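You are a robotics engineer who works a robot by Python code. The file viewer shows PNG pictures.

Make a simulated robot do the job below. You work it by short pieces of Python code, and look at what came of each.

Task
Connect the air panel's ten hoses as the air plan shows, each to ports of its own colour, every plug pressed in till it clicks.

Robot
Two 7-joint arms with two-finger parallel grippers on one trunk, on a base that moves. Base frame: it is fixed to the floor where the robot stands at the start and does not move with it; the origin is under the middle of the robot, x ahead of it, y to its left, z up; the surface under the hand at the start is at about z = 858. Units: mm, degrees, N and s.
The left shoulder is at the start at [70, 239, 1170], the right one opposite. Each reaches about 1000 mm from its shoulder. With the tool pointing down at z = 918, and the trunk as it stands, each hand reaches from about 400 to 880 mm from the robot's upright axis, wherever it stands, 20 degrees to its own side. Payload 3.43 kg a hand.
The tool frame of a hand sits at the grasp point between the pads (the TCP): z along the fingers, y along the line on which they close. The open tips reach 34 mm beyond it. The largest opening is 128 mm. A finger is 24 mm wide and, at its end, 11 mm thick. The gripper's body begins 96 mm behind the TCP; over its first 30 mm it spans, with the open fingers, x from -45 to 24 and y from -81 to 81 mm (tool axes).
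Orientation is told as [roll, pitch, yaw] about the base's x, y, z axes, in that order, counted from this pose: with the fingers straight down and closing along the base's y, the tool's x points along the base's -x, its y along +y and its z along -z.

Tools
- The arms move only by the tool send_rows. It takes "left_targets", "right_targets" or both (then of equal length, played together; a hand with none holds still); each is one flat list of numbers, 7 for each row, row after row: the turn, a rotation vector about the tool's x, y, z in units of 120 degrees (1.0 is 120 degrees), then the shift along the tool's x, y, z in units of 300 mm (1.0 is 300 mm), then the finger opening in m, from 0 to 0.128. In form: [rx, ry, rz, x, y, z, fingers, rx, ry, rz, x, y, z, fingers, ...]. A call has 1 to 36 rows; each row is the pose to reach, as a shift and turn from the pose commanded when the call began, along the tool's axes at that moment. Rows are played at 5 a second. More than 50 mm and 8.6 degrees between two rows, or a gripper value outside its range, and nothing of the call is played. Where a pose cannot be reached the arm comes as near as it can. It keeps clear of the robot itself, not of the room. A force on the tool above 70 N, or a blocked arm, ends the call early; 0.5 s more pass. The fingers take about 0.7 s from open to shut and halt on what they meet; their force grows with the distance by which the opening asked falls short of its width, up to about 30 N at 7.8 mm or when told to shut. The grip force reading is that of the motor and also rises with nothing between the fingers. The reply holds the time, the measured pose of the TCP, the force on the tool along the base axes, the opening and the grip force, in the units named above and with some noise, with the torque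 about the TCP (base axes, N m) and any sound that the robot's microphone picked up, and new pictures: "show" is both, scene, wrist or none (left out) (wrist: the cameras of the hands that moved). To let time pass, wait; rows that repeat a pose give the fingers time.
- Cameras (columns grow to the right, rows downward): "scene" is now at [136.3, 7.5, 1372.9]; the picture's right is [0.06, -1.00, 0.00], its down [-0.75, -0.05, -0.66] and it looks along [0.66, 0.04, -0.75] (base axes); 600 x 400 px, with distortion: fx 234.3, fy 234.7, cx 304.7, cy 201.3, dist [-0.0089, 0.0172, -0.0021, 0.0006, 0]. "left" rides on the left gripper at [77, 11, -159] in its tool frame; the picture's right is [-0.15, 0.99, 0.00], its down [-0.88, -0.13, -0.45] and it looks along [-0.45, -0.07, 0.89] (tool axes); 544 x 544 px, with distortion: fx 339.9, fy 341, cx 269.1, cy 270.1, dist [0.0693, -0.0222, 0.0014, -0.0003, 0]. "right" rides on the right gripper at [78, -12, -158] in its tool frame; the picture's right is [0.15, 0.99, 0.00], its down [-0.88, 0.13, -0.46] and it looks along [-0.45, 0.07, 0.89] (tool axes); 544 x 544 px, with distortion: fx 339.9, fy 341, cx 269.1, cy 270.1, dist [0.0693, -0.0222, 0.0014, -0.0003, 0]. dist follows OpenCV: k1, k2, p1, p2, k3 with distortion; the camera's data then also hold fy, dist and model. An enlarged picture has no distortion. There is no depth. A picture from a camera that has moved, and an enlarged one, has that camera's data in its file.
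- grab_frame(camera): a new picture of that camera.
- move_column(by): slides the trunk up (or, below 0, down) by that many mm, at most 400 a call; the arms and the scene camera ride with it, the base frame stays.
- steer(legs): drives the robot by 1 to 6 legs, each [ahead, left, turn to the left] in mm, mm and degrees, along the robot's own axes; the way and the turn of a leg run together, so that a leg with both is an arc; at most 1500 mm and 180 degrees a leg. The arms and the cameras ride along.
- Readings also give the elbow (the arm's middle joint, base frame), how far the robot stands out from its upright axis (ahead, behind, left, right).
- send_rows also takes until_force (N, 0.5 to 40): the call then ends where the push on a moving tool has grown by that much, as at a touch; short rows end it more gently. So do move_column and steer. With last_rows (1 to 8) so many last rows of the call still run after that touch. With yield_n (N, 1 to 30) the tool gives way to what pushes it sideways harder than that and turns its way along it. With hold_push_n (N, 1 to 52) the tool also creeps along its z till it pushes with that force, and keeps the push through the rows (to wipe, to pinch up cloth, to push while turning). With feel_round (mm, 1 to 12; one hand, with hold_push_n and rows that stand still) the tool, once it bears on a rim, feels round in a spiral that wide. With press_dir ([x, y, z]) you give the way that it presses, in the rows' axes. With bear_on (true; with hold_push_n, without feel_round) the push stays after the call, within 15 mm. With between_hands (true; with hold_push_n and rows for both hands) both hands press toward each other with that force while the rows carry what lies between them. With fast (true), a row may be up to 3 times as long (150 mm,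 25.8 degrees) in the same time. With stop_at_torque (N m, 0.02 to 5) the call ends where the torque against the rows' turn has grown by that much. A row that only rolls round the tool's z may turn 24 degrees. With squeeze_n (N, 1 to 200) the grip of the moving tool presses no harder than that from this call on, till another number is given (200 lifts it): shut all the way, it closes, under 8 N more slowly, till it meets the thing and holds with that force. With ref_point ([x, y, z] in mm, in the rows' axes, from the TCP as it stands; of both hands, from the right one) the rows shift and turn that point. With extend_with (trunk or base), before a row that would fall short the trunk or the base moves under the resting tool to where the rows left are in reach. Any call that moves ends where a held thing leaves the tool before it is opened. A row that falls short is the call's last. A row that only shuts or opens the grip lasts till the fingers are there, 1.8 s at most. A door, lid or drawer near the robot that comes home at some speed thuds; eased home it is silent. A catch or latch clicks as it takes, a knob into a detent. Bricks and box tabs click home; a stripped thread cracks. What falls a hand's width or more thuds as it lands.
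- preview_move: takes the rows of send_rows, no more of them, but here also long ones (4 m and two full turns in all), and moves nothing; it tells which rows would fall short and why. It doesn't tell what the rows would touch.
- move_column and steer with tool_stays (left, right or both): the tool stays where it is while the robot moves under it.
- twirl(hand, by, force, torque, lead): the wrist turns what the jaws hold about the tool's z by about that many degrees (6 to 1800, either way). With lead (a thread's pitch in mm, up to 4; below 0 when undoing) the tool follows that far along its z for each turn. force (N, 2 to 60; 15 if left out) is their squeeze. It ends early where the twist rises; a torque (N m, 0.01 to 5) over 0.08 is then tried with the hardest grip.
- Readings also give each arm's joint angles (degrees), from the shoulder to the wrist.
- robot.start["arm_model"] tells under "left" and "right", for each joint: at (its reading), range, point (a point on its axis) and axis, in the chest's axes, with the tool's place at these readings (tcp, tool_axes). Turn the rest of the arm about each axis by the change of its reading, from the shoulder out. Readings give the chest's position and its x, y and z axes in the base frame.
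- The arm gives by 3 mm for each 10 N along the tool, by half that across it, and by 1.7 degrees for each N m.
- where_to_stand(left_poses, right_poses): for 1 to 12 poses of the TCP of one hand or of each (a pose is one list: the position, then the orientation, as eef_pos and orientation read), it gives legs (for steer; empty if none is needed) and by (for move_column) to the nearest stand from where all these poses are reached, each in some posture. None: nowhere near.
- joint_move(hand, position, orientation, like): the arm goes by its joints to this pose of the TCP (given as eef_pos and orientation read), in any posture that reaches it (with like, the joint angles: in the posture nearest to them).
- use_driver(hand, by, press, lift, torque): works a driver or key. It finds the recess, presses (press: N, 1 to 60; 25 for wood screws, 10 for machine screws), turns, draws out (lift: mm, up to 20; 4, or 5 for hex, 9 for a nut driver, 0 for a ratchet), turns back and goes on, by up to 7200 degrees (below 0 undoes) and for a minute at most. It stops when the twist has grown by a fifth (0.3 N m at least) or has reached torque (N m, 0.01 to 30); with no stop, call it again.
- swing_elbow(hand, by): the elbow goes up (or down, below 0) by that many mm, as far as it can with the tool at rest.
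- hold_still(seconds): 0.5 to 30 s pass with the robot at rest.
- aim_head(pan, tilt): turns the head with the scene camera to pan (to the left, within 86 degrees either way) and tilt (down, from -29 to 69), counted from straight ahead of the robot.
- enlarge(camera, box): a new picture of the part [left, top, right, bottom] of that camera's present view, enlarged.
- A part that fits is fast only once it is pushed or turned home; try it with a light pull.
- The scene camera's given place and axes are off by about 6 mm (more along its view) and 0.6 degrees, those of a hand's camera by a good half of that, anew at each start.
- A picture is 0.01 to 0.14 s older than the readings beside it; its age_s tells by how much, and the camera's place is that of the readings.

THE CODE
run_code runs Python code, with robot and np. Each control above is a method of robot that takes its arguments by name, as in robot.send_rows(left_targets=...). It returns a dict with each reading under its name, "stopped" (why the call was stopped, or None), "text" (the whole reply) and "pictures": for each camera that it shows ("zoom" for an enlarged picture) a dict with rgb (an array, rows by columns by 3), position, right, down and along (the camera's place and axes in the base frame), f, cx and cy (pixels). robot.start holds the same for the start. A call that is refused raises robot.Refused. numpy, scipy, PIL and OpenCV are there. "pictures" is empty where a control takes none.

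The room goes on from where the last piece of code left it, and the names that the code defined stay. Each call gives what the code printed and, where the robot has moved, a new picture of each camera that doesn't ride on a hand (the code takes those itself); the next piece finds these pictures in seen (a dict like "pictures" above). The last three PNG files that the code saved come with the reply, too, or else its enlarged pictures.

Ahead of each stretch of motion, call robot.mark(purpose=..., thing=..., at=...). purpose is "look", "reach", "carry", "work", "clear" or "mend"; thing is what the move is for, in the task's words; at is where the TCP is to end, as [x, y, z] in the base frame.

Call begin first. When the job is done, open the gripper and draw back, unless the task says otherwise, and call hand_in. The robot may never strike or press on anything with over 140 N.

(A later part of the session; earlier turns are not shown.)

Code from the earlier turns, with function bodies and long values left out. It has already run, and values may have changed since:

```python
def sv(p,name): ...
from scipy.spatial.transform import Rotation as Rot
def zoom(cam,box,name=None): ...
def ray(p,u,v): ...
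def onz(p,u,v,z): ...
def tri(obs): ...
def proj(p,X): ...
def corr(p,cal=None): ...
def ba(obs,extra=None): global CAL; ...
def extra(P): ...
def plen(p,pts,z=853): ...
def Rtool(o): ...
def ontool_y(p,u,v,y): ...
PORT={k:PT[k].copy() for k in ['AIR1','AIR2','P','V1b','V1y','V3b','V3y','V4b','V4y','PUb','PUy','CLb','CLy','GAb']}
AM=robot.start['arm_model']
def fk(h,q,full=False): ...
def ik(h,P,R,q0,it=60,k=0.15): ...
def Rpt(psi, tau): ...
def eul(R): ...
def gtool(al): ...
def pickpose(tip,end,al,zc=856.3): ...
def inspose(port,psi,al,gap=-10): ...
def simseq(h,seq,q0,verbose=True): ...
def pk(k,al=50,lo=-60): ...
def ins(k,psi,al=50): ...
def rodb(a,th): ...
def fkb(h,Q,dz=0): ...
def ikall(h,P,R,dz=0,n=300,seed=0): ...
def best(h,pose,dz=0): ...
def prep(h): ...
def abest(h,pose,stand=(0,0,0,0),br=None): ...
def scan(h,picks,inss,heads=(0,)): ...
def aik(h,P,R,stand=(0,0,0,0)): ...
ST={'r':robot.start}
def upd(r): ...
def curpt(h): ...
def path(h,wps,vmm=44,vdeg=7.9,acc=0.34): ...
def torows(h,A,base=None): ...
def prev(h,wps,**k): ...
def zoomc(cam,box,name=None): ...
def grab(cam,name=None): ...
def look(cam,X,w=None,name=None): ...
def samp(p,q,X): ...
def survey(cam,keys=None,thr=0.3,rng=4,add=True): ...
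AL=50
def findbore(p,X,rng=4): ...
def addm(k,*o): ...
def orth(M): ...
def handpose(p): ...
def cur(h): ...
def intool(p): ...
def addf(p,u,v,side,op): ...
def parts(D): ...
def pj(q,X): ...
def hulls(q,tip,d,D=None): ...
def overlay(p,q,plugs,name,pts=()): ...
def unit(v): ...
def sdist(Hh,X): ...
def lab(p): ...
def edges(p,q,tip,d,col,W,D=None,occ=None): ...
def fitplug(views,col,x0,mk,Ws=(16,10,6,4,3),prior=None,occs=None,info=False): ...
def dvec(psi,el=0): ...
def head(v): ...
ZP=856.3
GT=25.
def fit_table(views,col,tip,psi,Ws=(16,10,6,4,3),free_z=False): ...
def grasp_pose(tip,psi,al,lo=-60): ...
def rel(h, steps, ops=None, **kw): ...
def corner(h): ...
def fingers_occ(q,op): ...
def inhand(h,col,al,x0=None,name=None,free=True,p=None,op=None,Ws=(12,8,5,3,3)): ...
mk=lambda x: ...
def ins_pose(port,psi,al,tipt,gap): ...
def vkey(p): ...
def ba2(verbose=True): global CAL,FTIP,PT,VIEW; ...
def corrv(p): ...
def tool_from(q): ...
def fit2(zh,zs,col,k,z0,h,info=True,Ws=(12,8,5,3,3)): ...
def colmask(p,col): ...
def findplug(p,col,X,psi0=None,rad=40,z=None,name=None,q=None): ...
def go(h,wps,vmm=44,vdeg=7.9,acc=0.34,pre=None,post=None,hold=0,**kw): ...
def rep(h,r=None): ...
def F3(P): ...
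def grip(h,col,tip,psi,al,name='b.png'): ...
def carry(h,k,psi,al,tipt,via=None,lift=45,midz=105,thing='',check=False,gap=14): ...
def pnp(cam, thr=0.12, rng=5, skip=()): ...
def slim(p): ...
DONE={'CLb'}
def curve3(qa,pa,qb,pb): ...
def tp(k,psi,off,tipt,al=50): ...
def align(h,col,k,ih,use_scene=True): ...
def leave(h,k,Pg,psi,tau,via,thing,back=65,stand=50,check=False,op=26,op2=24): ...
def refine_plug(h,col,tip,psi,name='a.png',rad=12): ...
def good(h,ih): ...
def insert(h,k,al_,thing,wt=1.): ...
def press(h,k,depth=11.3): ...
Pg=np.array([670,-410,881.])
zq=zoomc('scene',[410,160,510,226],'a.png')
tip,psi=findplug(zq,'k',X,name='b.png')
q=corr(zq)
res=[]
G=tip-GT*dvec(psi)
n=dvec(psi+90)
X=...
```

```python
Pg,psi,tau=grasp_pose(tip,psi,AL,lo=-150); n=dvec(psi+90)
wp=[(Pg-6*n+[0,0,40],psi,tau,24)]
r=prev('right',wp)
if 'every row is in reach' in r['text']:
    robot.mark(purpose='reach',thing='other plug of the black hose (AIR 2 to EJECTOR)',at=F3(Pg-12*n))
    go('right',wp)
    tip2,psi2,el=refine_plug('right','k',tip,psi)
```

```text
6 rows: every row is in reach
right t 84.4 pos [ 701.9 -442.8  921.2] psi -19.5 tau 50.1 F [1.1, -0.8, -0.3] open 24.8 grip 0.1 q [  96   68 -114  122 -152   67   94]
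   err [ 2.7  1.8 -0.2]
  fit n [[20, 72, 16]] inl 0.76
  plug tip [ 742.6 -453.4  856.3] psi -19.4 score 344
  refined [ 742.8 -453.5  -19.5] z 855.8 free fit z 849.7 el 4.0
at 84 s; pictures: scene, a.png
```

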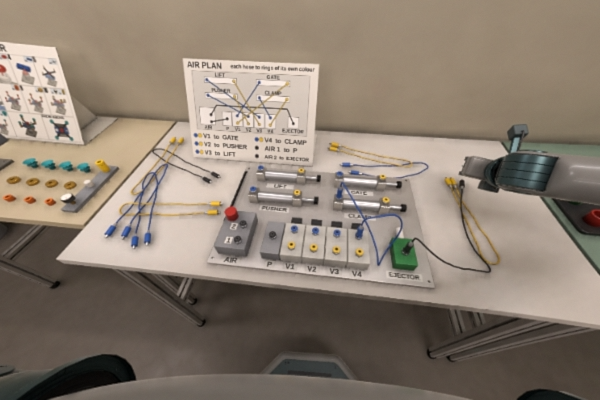

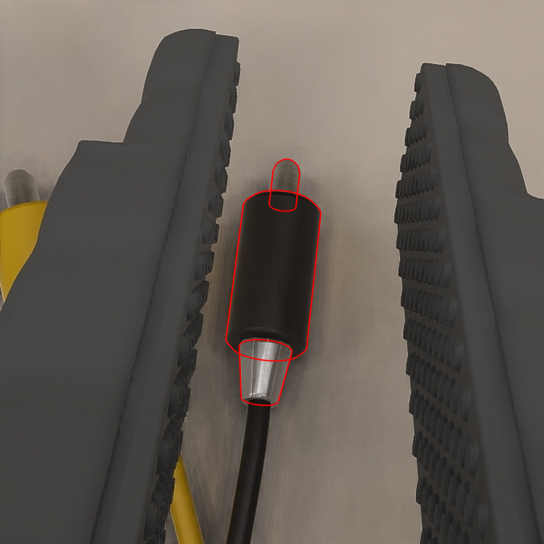

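```python
Pg,psi,tau=grasp_pose(tip2,psi2,AL,lo=-150); n=dvec(psi+90)
r=go('right',[(Pg-5.3*n+[0,0,22],psi,tau),(Pg-5.6*n+[0,0,10.5],psi,tau),(Pg-11*n+[0,0,6.5],psi,tau),(Pg-13.5*n+[0,0,-0.3],psi,tau)],vmm=7,acc=.5,until_force=8)
z1=look('right',tip2-22*dvec(psi)-8*n,130,'a.png')
if not r['stopped']:
    r=rel('right',[[0,0,0]],ops=[0])
    ih=inhand('right','k',AL,name='b.png'); ih=inhand('right','k',AL,name='b.png',free=False)
```

```text
right t 86.9 pos [ 696.3 -450.2  888.8] psi -19.3 tau 50.1 F [0.8, 0.4, 0.4] open 24.8 grip 0.0 q [  92   68 -116  120 -156   65   97]
   ["stopped in row 8 (right hand): the force on the tool changed by as much as was asked; the commanded pose now lies on the row's line, as far along as the tool got"]
   err [-1.2  1.6  8.2]
at 87 s; pictures: scene, a.png
```

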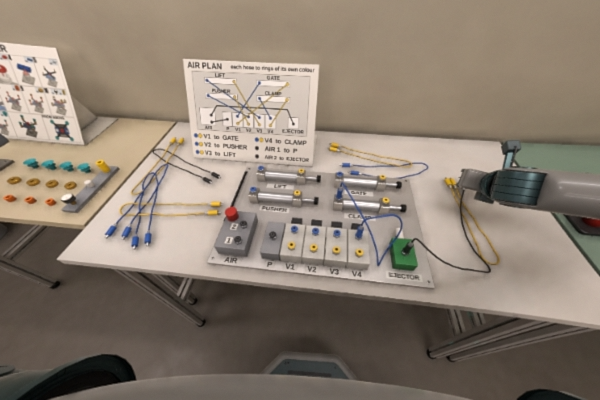

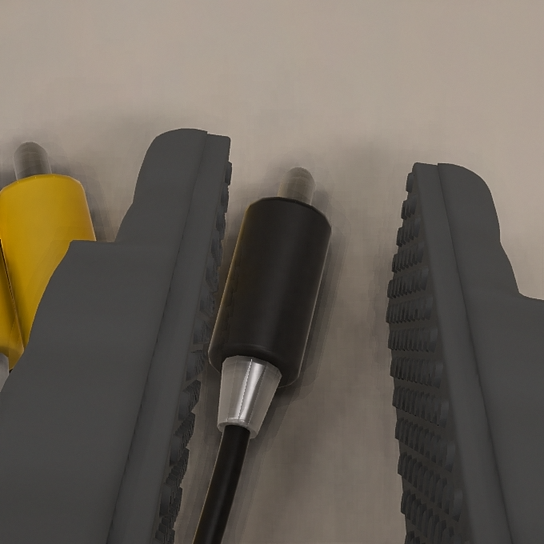

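```python
tip3,psi3,el=refine_plug('right','k',tip2-4*n,psi2-8)
P,R=cur('right'); C=P+R@np.array([-12,0,34.]); dd=dvec(psi); print('corner z',C[2])
for s in (9,25,36): X=tip3-s*dvec(psi3)-C; print('black',s,'along %.1f lateral %.1f'%(X@dd,X@n))
for s in (9,25,36,45): X=res[1][0]-s*res[1][1]-C; print('yellow',s,'along %.1f lateral %.1f'%(X@dd,X@n))
```

```text
fit n [[20, 67, 14]] inl 0.98
  plug tip [ 740.1 -463.5  849.5] psi -25.7 score 315
  refined [ 736.8 -462.   -25.8] z 855.9 free fit z 849.5 el 1.4
corner z 857.7615953501645
black 9 along 14.8 lateral 3.3
black 25 along -1.1 lateral 5.0
black 36 along -12.0 lateral 6.2
yellow 9 along 13.2 lateral 42.2
yellow 25 along -1.7 lateral 36.5
yellow 36 along -12.0 lateral 32.6
yellow 45 along -20.4 lateral 29.4
at 87 s; pictures: a.png
```

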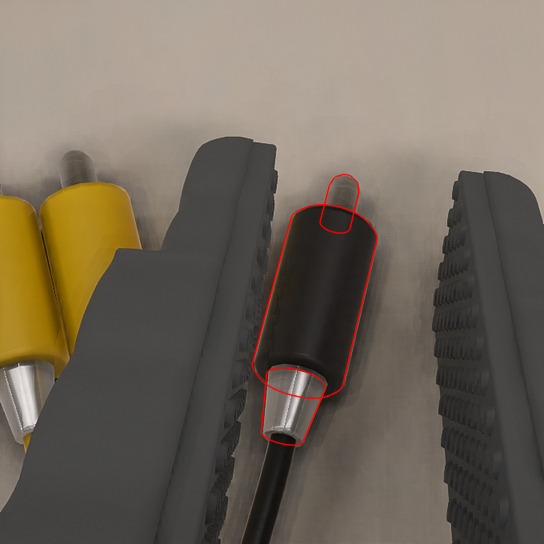

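```python
Pg,psi,tau=grasp_pose(tip3,psi3+2,AL,lo=-150); n=dvec(psi+90)
r=go('right',[(Pg-3.6*n+[0,0,-0.3],psi,tau)],vmm=4,acc=.5,until_force=8)
if not r['stopped'] or cur('right')[0][2]-Pg[2]<1.5:
    r=rel('right',[1.5*n],ops=[0])
    inhand('right','k',AL); ih=inhand('right','k',AL,name='b.png',free=False)
```

```text
right t 88.4 pos [ 694.8 -449.2  879.5] psi -23.6 tau 50.0 F [-0.2, 0.2, 0.1] open 24.8 grip 0.1 q [  91   66 -115  120 -156   69  101]
   err [-0.9 -1.4 -1.2]
right t 89.4 pos [ 695.6 -448.2  879.9] psi -23.7 tau 49.8 F [-0.1, 0.1, 0.3] open 12.7 grip 29.9 q [  91   66 -115  120 -156   69  101]
  fit n [[21, 9, 16]] inl 0.98
  in hand: along 0.12 side 0.02 up 0.61 yaw 0.17 pitch 1.09 tip [ 9.22  0.02 48.99]
  fit n [[19, 10, 14]] inl 0.96
  in hand: along 0.37 side -0.02 up 0.01 yaw 0.11 pitch 0.01 tip [ 8.91 -0.02 49.57]
at 89 s; pictures: scene, b.png
```

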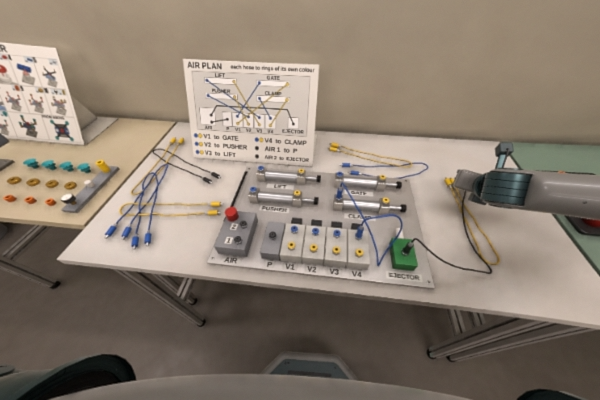

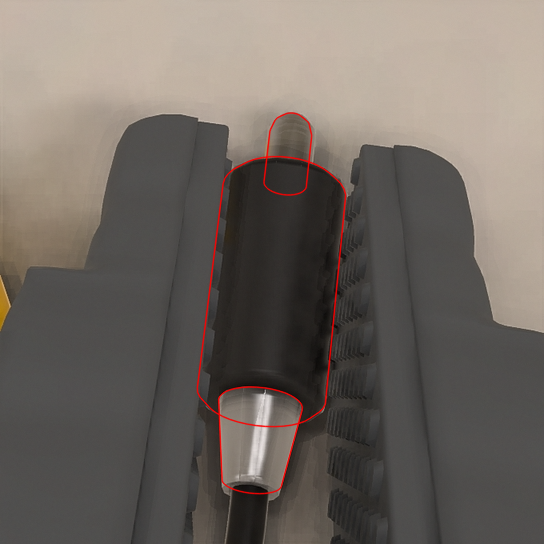

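```python
def wpt(X,psi,tau,tipt):   # waypoint given by the plug's tip
    return (np.array(X,float)-Rpt(psi,tau)@tipt,psi,tau)
tt=ih[0]; P0,psi0,tau0=curpt('right')
Pi=ins_pose(PORT['AIR2'],213,AL,tt,14)
wp=[(P0+[0,0,45],psi0,47),wpt((735,-370,1060),10,25,tt),wpt((735,-170,1170),70,0,tt),wpt((680,40,1090),135,-20,tt),wpt((590,140,1000),185,-32,tt),(Pi[0]+[8,-3,28],210,-38),Pi]
A=path('right',wp)
def ferr(a,tt): R=Rpt(a[3],a[4]); return a[:3]+R@(tt-45*gtool(AL)[1])
print(np.array([np.r_[ferr(a,tt),a[3:5],np.linalg.norm(ferr(a,tt)-PORT['EJ']-[0,0,36])] for a in A[::2]]))
r=prev('right',wp)
```

```text
[[ 694.  -447.4  869.8  -23.7   49.   343.8]
 [ 692.4 -441.4  943.3  -21.    43.   332.5]
 [ 692.5 -415.1 1014.5   -8.1   34.5  324.8]
 [ 694.1 -386.4 1065.5    5.8   27.2  325.6]
 [ 698.  -352.4 1109.5   19.8   20.1  332.3]
 [ 705.6 -311.1 1150.2   34.2   13.7  346.2]
 [ 714.7 -265.3 1182.6   48.8    7.8  363.6]
 [ 722.7 -217.9 1201.7   63.5    2.3  378.2]
 [ 726.3 -169.5 1203.2   78.3   -2.9  383.5]
 [ 722.9 -114.9 1191.7   93.3   -7.8  382.5]
 [ 714.   -58.3 1172.2  108.3  -12.4  381.6]
 [ 701.6   -5.4 1149.3  123.4  -16.8  384.2]
 [ 687.2   38.5 1127.2  138.6  -20.9  389. ]
 [ 665.3   76.5 1102.7  153.8  -24.7  391. ]
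 [ 634.7  110.6 1074.9  169.1  -28.3  391.1]
 [ 597.7  139.6 1045.6  184.4  -31.9  391.1]
 [ 548.2  162.3 1020.7  199.8  -35.1  390.8]
 [ 507.8  178.1  979.8  211.7  -39.   391.7]]
36 rows: right hand would fall short: row 28, 29, 30, 31, 32, 33, 34, 35, 36 (row 28: joint 6, 7 at its end (1 is at the shoulder); short by 10.0 mm and 123.0 degrees; another posture of the arm reaches the last pose; with extend_with the robot looks for a place from which the rows are in reach)
at 89 s; pictures: scene
```

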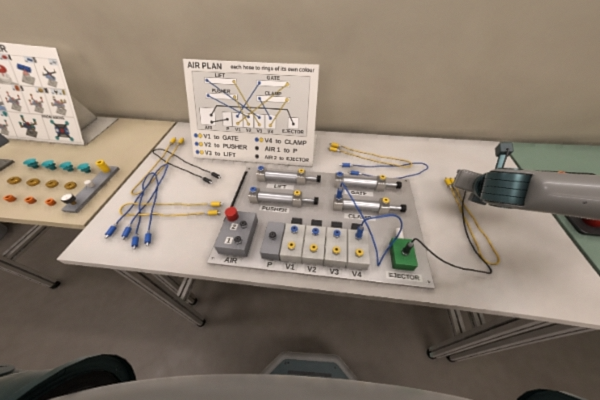

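```python
Pi=ins_pose(PORT['AIR2'],225,AL,tt,14)
wp=[(P0+[0,0,45],psi0,47),wpt((735,-370,1050),25,28,tt),wpt((725,-200,1140),115,8,tt),wpt((680,0,1090),195,-15,tt),wpt((590,135,1000),222,-32,tt),(Pi[0]+[8,-3,28],225,-38),Pi]
A=path('right',wp)
print(np.array([np.r_[ferr(a,tt),a[3:5],np.linalg.norm(ferr(a,tt)-PORT['EJ']-[0,0,36])] for a in A[::3]]))
r=prev('right',wp)
```

```text
[[ 694.  -447.4  869.8  -23.7   49.   343.8]
 [ 692.4 -433.5  976.5  -13.1   39.7  329.7]
 [ 694.4 -406.8 1036.6    9.4   32.4  327.2]
 [ 699.1 -378.  1079.6   32.2   26.   330.8]
 [ 708.9 -344.3 1117.3   55.2   20.6  341.1]
 [ 721.7 -305.1 1147.5   78.3   15.9  354.7]
 [ 733.9 -259.8 1166.1  101.5   11.2  365.9]
 [ 741.2 -208.3 1170.1  124.5    5.7  370.3]
 [ 738.7 -150.1 1164.5  147.4    0.1  369.3]
 [ 725.7  -83.1 1152.   170.2   -6.1  368.5]
 [ 701.8   -4.8 1133.3  192.5  -14.   375.8]
 [ 648.1   87.  1087.5  213.3  -24.9  383.6]
 [ 557.   159.  1024.9  223.8  -34.7  390.9]
 [ 504.2  179.9  965.8  225.   -40.   391.5]]
36 rows: right hand would fall short: row 24, 25, 26, 27, 28, 29, 30, 31, 32, 33, 34, 35, 36 (row 24: joint 3, 7 at its end (1 is at the shoulder); short by 5.0 mm and 76.0 degrees; another posture of the arm reaches the last pose; with extend_with the robot looks for a place from which the rows are in reach)
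at 89 s; pictures: scene
```

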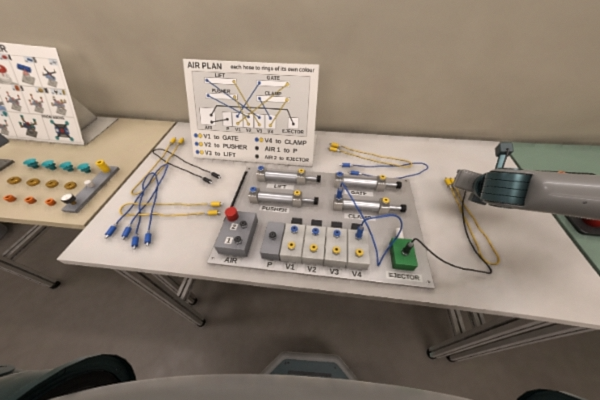

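```python
STAND=(58,0,0,0)
def trace(h,A,br=None,step=3):
    br=br or np.sign(ST['r'][h+'_joint angles'][5]); rg=np.array(AM[h]['range']); q=np.array(ST['r'][h+'_joint angles']); worst=99
    for i,a in enumerate(A):
        r=aik(h,a[:3],Rpt(a[3],a[4]),STAND)
        if r is None: print(i,'out of reach'); continue
        Q,el=r; M=np.minimum(Q-rg[:,0],rg[:,1]-Q).min(1); dist=np.abs(Q-q).max(1)
        j=np.argmax(np.where(dist<max(22,dist.min()+2),np.minimum(M,30)-0.05*np.linalg.norm(Q-q,axis=1),-999)); q=Q[j]; worst=min(worst,M[j])
        if step and i%step==0: print(i,np.round(a[:5]),np.round(q),'m %.0f'%M[j],'elb',np.round(el[j]))
    return worst
trace('right',A)
print(abest('right',Pi,STAND,1),abest('right',ins_pose(PORT['AIR2'],-60,AL,tt,14),STAND,1))
```

```text
0 [ 696. -448.  895.  -24.   49.] [  92.   66. -114.  120. -153.   70.   98.] m 11 elb [ 327. -620. 1165.]
3 [ 698. -435. 1001.  -13.   40.] [ 105.   70. -107.  119. -124.   68.   70.] m 25 elb [ 303. -630. 1208.]
6 [ 703. -405. 1060.    9.   32.] [ 119.   67. -113.  110.  -97.   63.   36.] m 34 elb [ 303. -623. 1254.]
9 [ 709. -372. 1102.   32.   26.] [ 121.   61. -111.  100.  -77.   68.    4.] m 36 elb [ 333. -600. 1281.]
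12 [ 717. -333. 1139.   55.   21.] [ 119.   53. -105.   89.  -66.   79.  -21.] m 36 elb [ 379. -563. 1299.]
15 [ 725. -290. 1167.   78.   16.] [ 125.   42. -115.   79.  -54.   84.  -46.] m 31 elb [ 413. -505. 1351.]
18 [ 731. -243. 1185.  101.   11.] [ 127.   32. -121.   71.  -48.   88.  -70.] m 26 elb [ 440. -441. 1386.]
21 [ 731. -193. 1187.  124.    6.] [ 127.   24. -121.   70.  -48.   90.  -88.] m 25 elb [ 457. -391. 1401.]
24 [ 722. -139. 1180.  147.    0.] [ 127.   20. -118.   75.  -53.   88. -102.] m 27 elb [ 465. -360. 1407.]
27 [ 705.  -79. 1165.  170.   -6.] [ 126.   18. -112.   83.  -61.   84. -113.] m 31 elb [ 473. -343. 1404.]
30 [ 679.  -10. 1143.  193.  -14.] [ 124.   16. -107.   93.  -70.   76. -120.] m 39 elb [ 482. -328. 1397.]
33 [ 628.   74. 1093.  213.  -25.] [ 119.   14. -103.  108.  -87.   63. -118.] m 36 elb [ 501. -310. 1371.]
36 [ 539.  142. 1026.  224.  -35.] [ 110.    8. -101.  123. -113.   63.  -98.] m 21 elb [ 533. -264. 1313.]
39 [486. 162. 964. 225. -40.] [ 100.    2. -102.  131. -132.   74.  -85.] m 13 elb [ 552. -221. 1235.]
(np.float64(13.319036663896043), array([ 114.7,   -3.2, -114.4,  130.7, -133.7,   59.3,  -70.9])) (np.float64(35.676056323253874), array([  96.7,   12.7, -102.3,  102.2,  -57.9,   46. ,  134.6]))
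at 89 s; pictures: none, as the robot has not moved
```

```python
def torows(h,A,base=None):
    P0,R0=base or cur(h); rows=[]; pv=np.zeros(3)
    for a in A:
        v=Rot.from_matrix(R0.T@Rpt(a[3],a[4])).as_rotvec(degrees=True); nv=np.linalg.norm(v)
        if nv>1: v=min((v,v*(1-360/nv)),key=lambda w:np.linalg.norm(w-pv))
        pv=v; rows+=[*(v/120),*(R0.T@(a[:3]-P0)/300),float(np.clip(a[5],0,128))/1000]
    return [float(x) for x in rows]
Pi=ins_pose(PORT['AIR2'],215,AL,tt,14)
wp=[(P0+[0,0,45],psi0,47),wpt((735,-370,1055),15,27,tt),wpt((730,-185,1150),85,5,tt),wpt((680,20,1090),155,-17,tt),wpt((590,138,1000),198,-32,tt),(Pi[0]+[8,-3,28],213,-38),Pi]
print(len(path('right',wp)),len(path('right',wp,vdeg=8.4,acc=.5)))
r=prev('right',wp)
```

```text
37 34
36 rows: every row is in reach
at 89 s; pictures: scene
```

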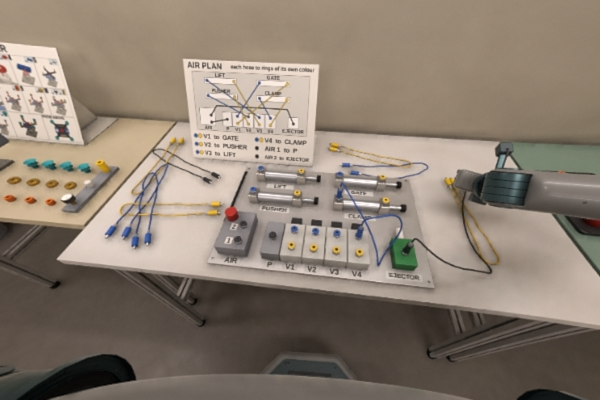

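```python
robot.mark(purpose='carry',thing='black hose plug to AIR 2 port',at=F3(Pi[0]))
go('right',wp[:4])
zw=zoomc('scene',[230,110,500,290],'a.png')
```

```text
right t 95.6 pos [ 677.2   24.8 1140.4] psi 154.8 tau -16.9 F [-0.3, -0.2, -0.6] open 12.4 grip 29.8 q [115   9 -95  89 -82  94 -77]
   err [2.6 2.3 0.4]
at 96 s; pictures: scene, a.png
```

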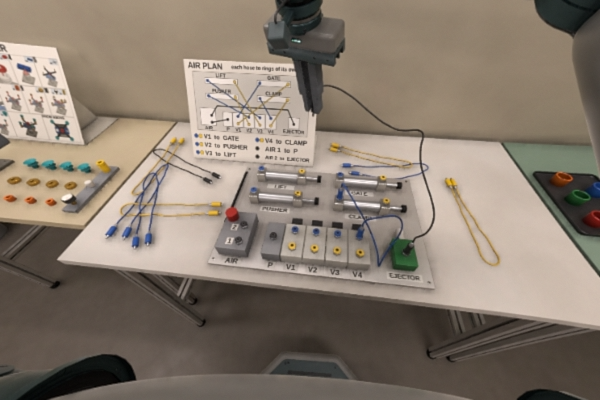

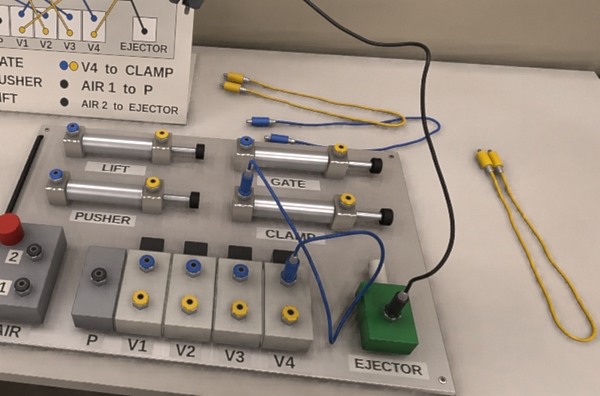

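```python
go('right',wp[4:])
off=align('right','k','AIR2',ih,use_scene=False)
grab('left','b.png'); grab('right','c.png')
```

```text
right t 98.7 pos [483.3 162.5 963.2] psi 215.2 tau -39.6 F [0.0, -0.5, 0.4] open 12.3 grip 30.2 q [ 103   -3 -105  130 -130   78  -72]
   err [-0.9 -3.1 -1.9]
  pnp right 7 ['AIR1', 'AIR2', 'P', 'V1b', 'PUb', 'PUy', 'LIb'] [-0.74  1.81 -0.16 -0.02 -0.03  0.06] worst 1.8
  fit n [[11, 11, 15]] inl 0.98
  offset: model [-0.31 -3.56 12.86] [ 0.05 -0.11]  fit [ 1.14 -1.95 11.53] [-1.23 -0.23] along view -2.51
at 100 s; pictures: scene, a.png, b.png, c.png
```

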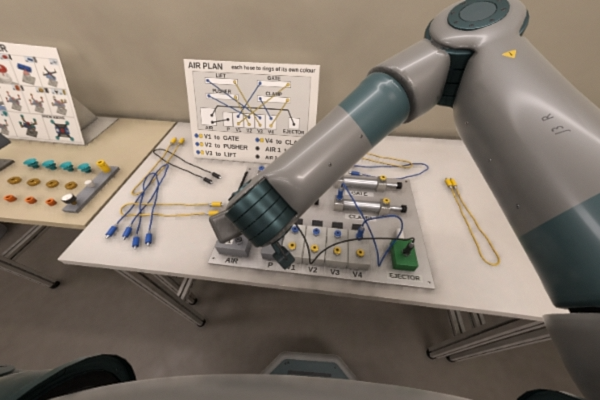

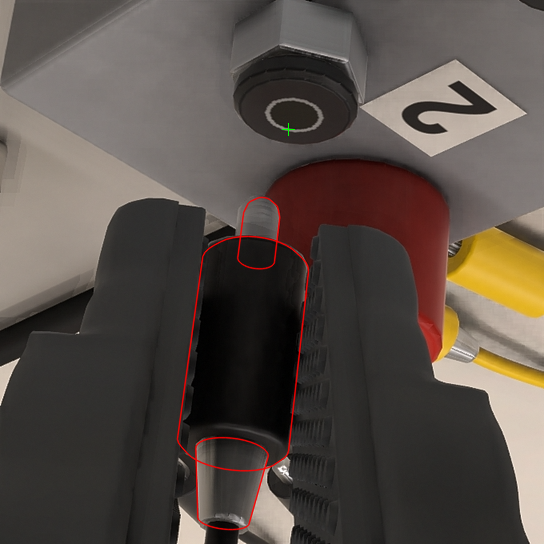

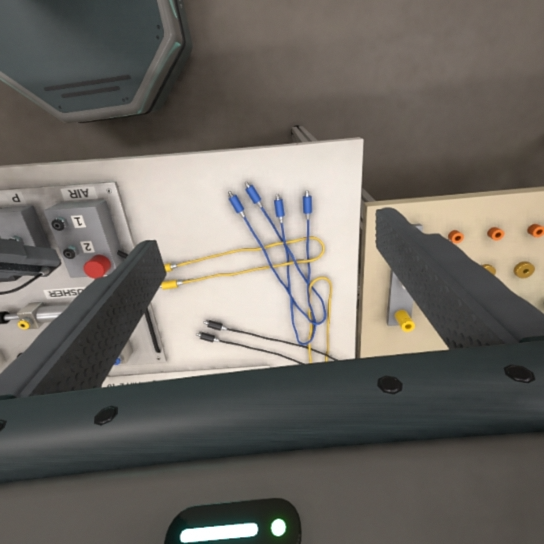

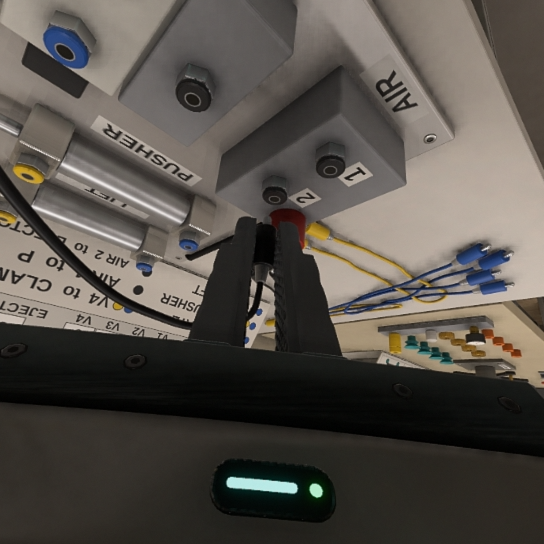

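```python
REF={}
def upd(r):
    ST['r']={**ST['r'],**{k:v for k,v in r.items() if k!='pictures'}}; REF.clear(); return r
def freeze(p):
    ref=REF.setdefault(p['cam'],{k:np.array(p[k],float) for k in ['position','right','down','along']}); p.update(ref); return p
def zoomc(cam,box,name=None):
    p=zoom(cam,box,name); p['cam']=cam; return freeze(p)
def grab(cam,name=None):
    p=robot.grab_frame(camera=cam)['pictures'][cam]; p['cam']=cam
    if name: sv(p,name)
    return freeze(p)
off=align('right','k','AIR2',ih,use_scene=False)
zw=zoomc('scene',[270,190,430,297],'b.png')
zl=zoomc('left',[0,200,160,360],'c.png')
```

```text
pnp right 7 ['AIR1', 'AIR2', 'P', 'V1b', 'PUb', 'PUy', 'LIb'] [-0.75  1.86 -0.2  -0.02 -0.03  0.07] worst 1.9
  fit n [[11, 10, 15]] inl 0.95
  offset: model [ 0.55 -3.63 14.79] [ 0.04 -0.05]  fit [ 1.78 -2.21 13.66] [-0.94  0.03] along view -2.16
at 100 s; pictures: a.png, b.png, c.png
```

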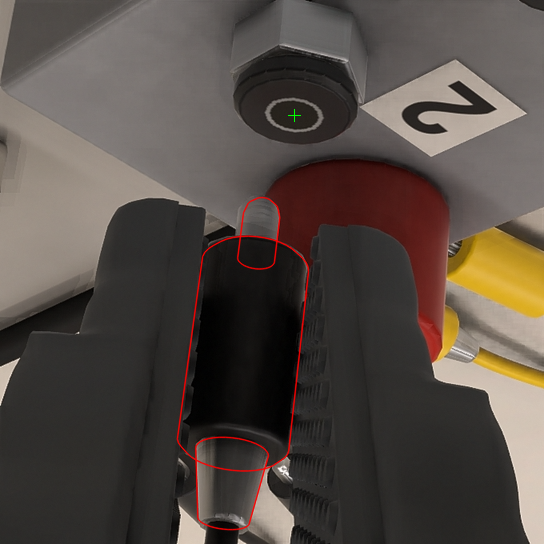

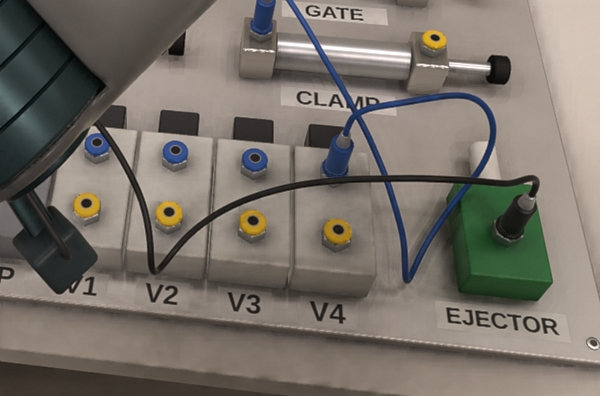

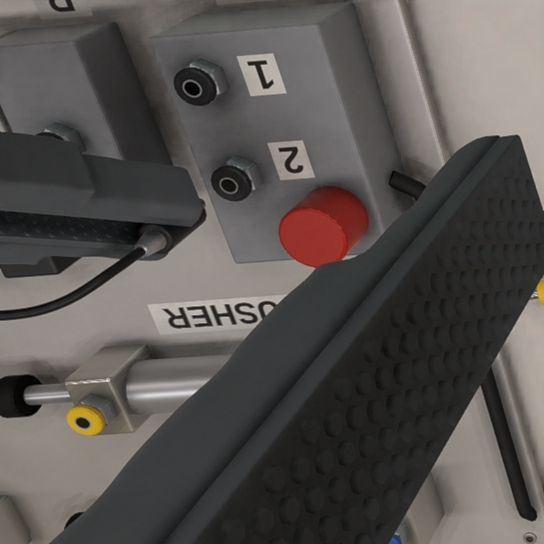

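```python
P0,psi0,tau0=curpt('right')
wp=[wpt((520,165,985),203,-35,tt),wpt((590,70,1130),150,-10,tt),wpt((650,-20,1170),90,12,tt)]
A=path('right',wp)
print(np.array([np.r_[ferr(a,tt),a[3:5],np.linalg.norm(ferr(a,tt)-PORT['EJ']-[0,0,36])] for a in A[::3]]))
r=prev('right',wp)
if 'every row is in reach' in r['text']:
    robot.mark(purpose='mend',thing='black hose off the free valve ports',at=F3(wp[-1][0]))
    go('right',wp)
    zw=zoomc('scene',[230,70,500,290],'a.png')
```

```text
[[ 508.1  175.5  977.5  212.9  -39.1  388.9]
 [ 538.2  155.  1061.4  194.5  -31.2  392.9]
 [ 575.   113.5 1125.6  174.2  -21.2  392.4]
 [ 605.5   66.5 1165.2  153.7  -11.6  388.5]
 [ 625.    24.5 1182.5  132.8   -3.1  379.8]
 [ 639.7  -16.  1194.3  111.6    4.8  371.9]
 [ 649.1  -51.1 1197.9   92.4   11.2  362.6]]
20 rows: every row is in reach
right t 105.1 pos [ 649.   -39.  1219.8] psi 89.9 tau 12.1 F [-1.0, -0.1, 0.1] open 12.4 grip 30.2 q [118  23 -89  86 -60  92 -23]
   err [-1.   0.1  3.2]
at 105 s; pictures: scene, a.png
```

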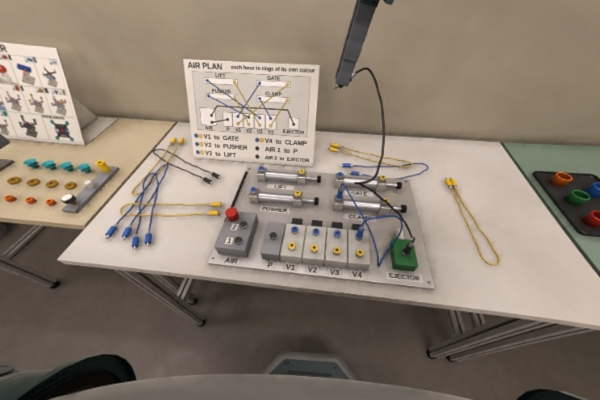

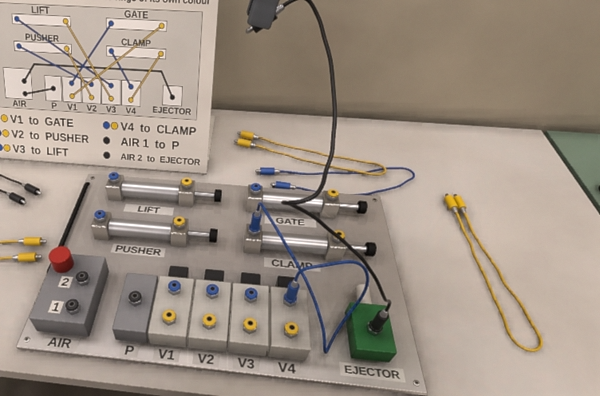

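```python
A0=PORT['EJ']+[0,0,36]
def wpc(A0,hd,el,L,psi,tau,tt):  # waypoint given by the chord to the ferrule
    return wpt(A0+L*dvec(hd,el),psi,tau,tt-45*gtool(AL)[1])
wp=[wpc(A0,12,28,415,55,30,tt),wpc(A0,5,16,440,45,35,tt),wpc(A0,32,16,420,75,25,tt),wpc(A0,58,14,385,115,8,tt)]
A=path('right',wp)
print(np.array([np.r_[ferr(a,tt),a[3:5],np.linalg.norm(ferr(a,tt)-A0)] for a in A[::3]]))
r=prev('right',wp)
if 'every row is in reach' in r['text']:
    go('right',wp)
    zw=zoomc('scene',[230,110,500,290],'a.png')
```

```text
[[ 658.8  -59.3 1199.6   87.6   13.3  365.7]
 [ 741.2  -94.6 1172.7   69.1   22.8  388.8]
 [ 837.  -144.3 1107.6   51.3   31.9  423.3]
 [ 858.4 -118.6 1051.4   52.6   32.6  428.4]
 [ 807.    -5.3 1049.9   72.1   26.   421.1]
 [ 736.6   67.5 1041.    93.7   17.5  407.1]
 [ 663.9  106.6 1028.4  112.6    9.1  388.2]]
20 rows: every row is in reach
right t 109.8 pos [ 649.1  120.7 1043.2] psi 115.1 tau 8.2 F [-0.7, -0.6, -0.2] open 12.0 grip 29.8 q [104   3 -94  79 -71  83 -40]
   err [ 2.3 -4.8 -1.1]
at 110 s; pictures: scene, a.png
```

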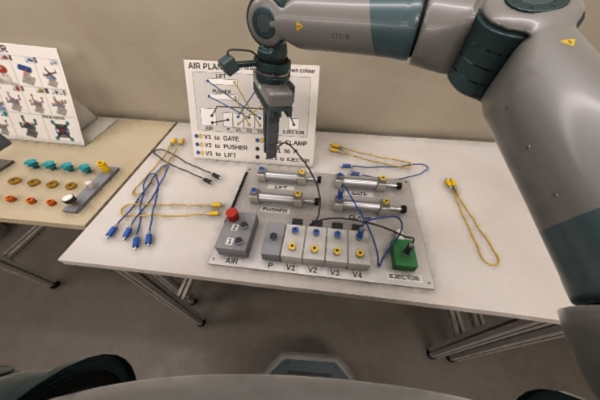

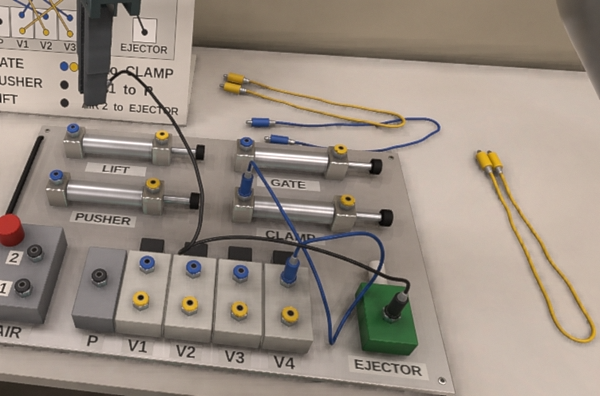

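```python
wp=[wpc(A0,53,22,400,165,-14,tt),wpc(A0,54,20,395,215,-30,tt),wpc(A0,58,9,368,222,-38,tt)]
A=path('right',wp)
print(np.array([np.r_[ferr(a,tt),a[3:5],np.linalg.norm(ferr(a,tt)-A0)] for a in A[::3]]))
r=prev('right',wp)
if 'every row is in reach' in r['text']:
    go('right',wp)
    zw=zoomc('scene',[250,150,430,270],'a.png'); grab('right','b.png')
```

```text
[[ 658.1  103.3 1029.9  117.4    7.   382.8]
 [ 669.    94.2 1060.3  136.    -1.9  390.2]
 [ 677.8   89.3 1080.7  157.2  -11.   398.4]
 [ 680.8   88.8 1083.8  179.1  -18.3  400.9]
 [ 678.7   90.2 1078.5  201.4  -24.1  398.8]
 [ 662.1   97.  1031.3  219.6  -34.5  380.2]]
18 rows: every row is in reach
right t 113.9 pos [627.2  87.2 990.4] psi 221.9 tau -38.0 F [0.4, -0.2, -0.3] open 12.1 grip 30.0 q [  98   18  -99  119 -122   64 -111]
   err [-3.1  3.2 -0.2]
at 114 s; pictures: scene, a.png, b.png
```

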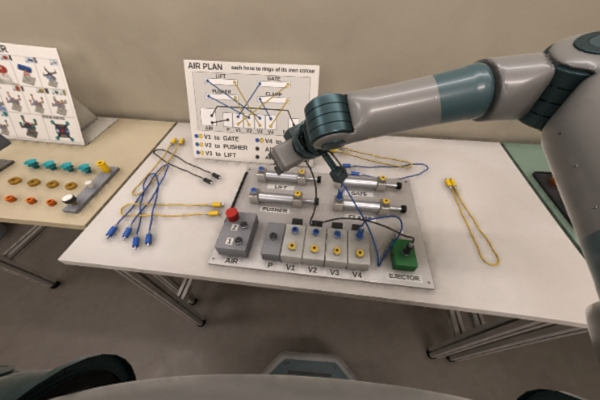

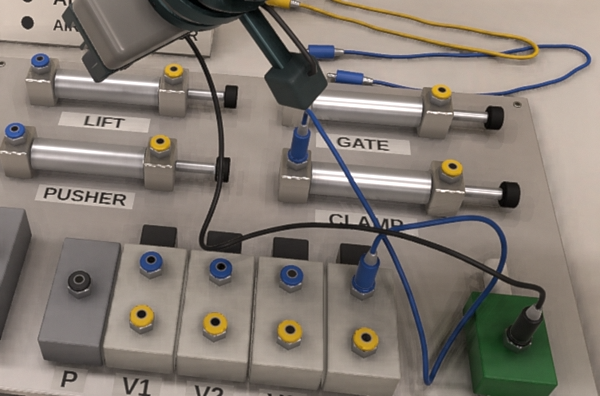

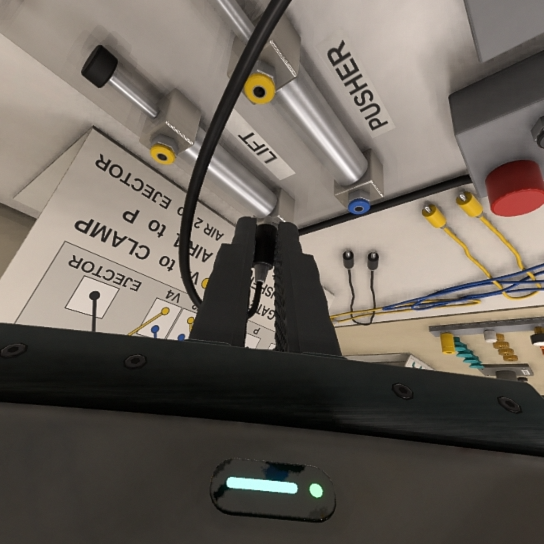

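```python
Pi=ins_pose(PORT['AIR2'],222,AL,tt,14)
wp=[wpt((575,150,940),223,-40,tt),(Pi[0]+[14,-8,14],222,-40),Pi]
r=prev('right',wp)
if 'every row is in reach' in r['text']:
    robot.mark(purpose='carry',thing='black hose plug to AIR 2 port',at=F3(Pi[0]))
    go('right',wp,vmm=25)
    inhand('right','k',AL)
    off=align('right','k','AIR2',ih,use_scene=False)
    zw=zoomc('scene',[270,190,430,297],'b.png'); grab('right','c.png')
```

```text
6 rows: every row is in reach
right t 116.3 pos [487.  163.6 963.9] psi 221.9 tau -40.2 F [-0.1, -0.2, 0.4] open 12.5 grip 29.8 q [  94    2  -98  131 -134   82  -86]
   err [ 1.4  0.5 -0.5]
  fit n [[23, 12, 16]] inl 0.73
  in hand: along 1.74 side 0.52 up -1.01 yaw 1.16 pitch 4.29 tip [ 9.01  0.52 51.28]
  pnp right 6 ['AIR1', 'AIR2', 'P', 'V1b', 'PUb', 'LIb'] [-0.97  0.65 -0.85  0.02  0.07 -0.03] worst 1.0
  fit n [[22, 12, 13]] inl 0.69
  offset: model [ 0.86 -0.96 15.14] [-0.01  0.21]  fit [ 1.82  0.68 13.34] [-3.46 -1.4 ] along view -2.51
at 116 s; pictures: scene, a.png, b.png, c.png
```

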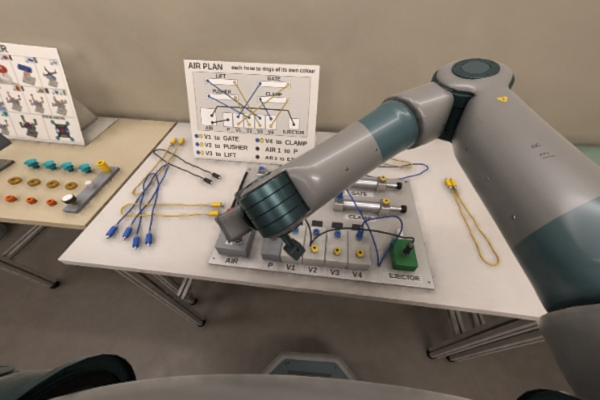

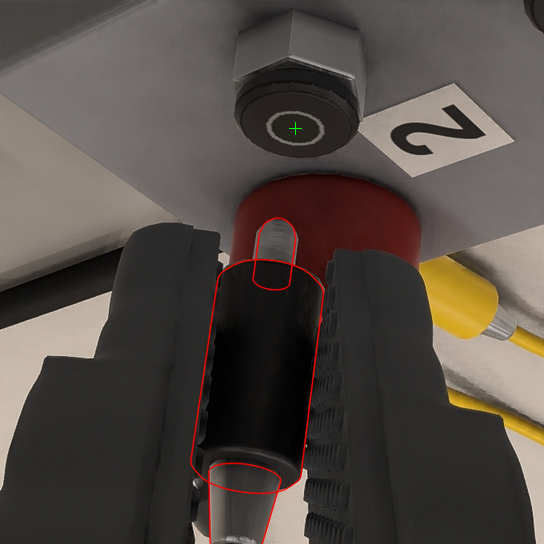

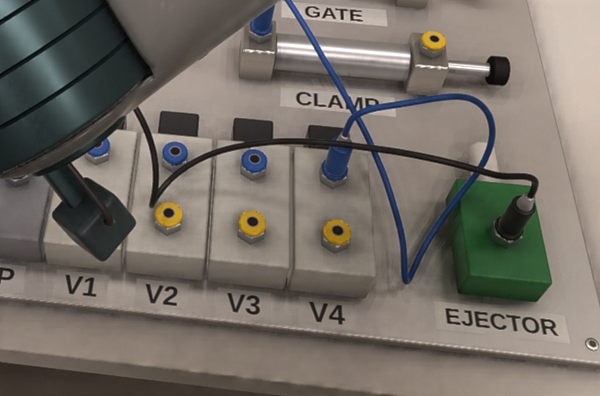

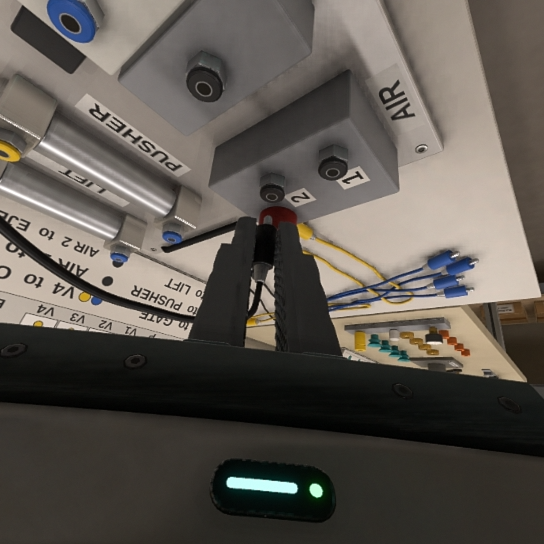

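```python
g,d,up=gtool(AL); u,v=proj(corr(intool(grab('right'))),g+GT*d-20*d); p=zoomc('right',[u-48,v-48,u+48,v+48])
pp=dict(p); pp['rgb']=(255*(np.asarray(p['rgb'])/255.)**.6).astype(np.uint8)
overlay(pp,corr(intool(p)),[(ih[0],ih[1])],'a.png')
```

```text
at 116 s; pictures: a.png
```

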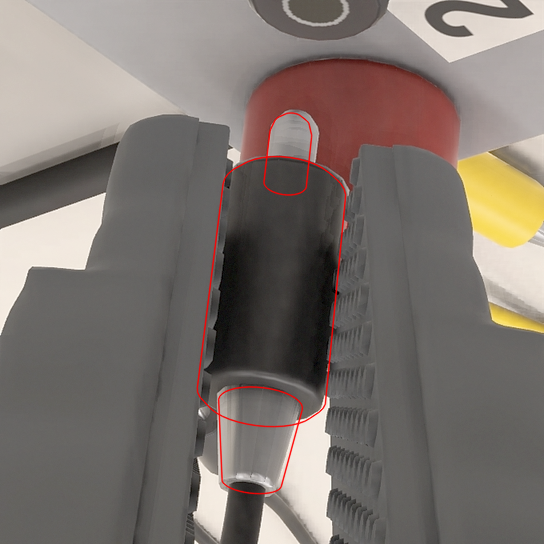

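```python
insert('right','AIR2',(np.array([0.7,-0.4,14.3]),np.zeros(2)),'black hose plug into AIR 2 port')
```

```text
right t 118.2 pos [485.3 165.1 947.3] psi 222.0 tau -40.6 F [-0.2, -1.1, 5.3] open 12.5 grip 30.2 q [  92    1 -100  131 -137   82  -86]
right t 120.0 pos [483.7 163.9 939.1] psi 222.0 tau -41.0 F [-2.8, -4.6, 17.3] open 12.5 grip 29.9 q [  91    1 -102  130 -138   82  -86]
   ['heard: snap']
right t 120.8 pos [484.6 165.  939.5] psi 222.0 tau -40.1 F [-0.5, -0.3, -3.9] open 12.5 grip 30.8 q [  91    1 -101  130 -137   81  -86]
at 121 s; pictures: scene, c.png
```

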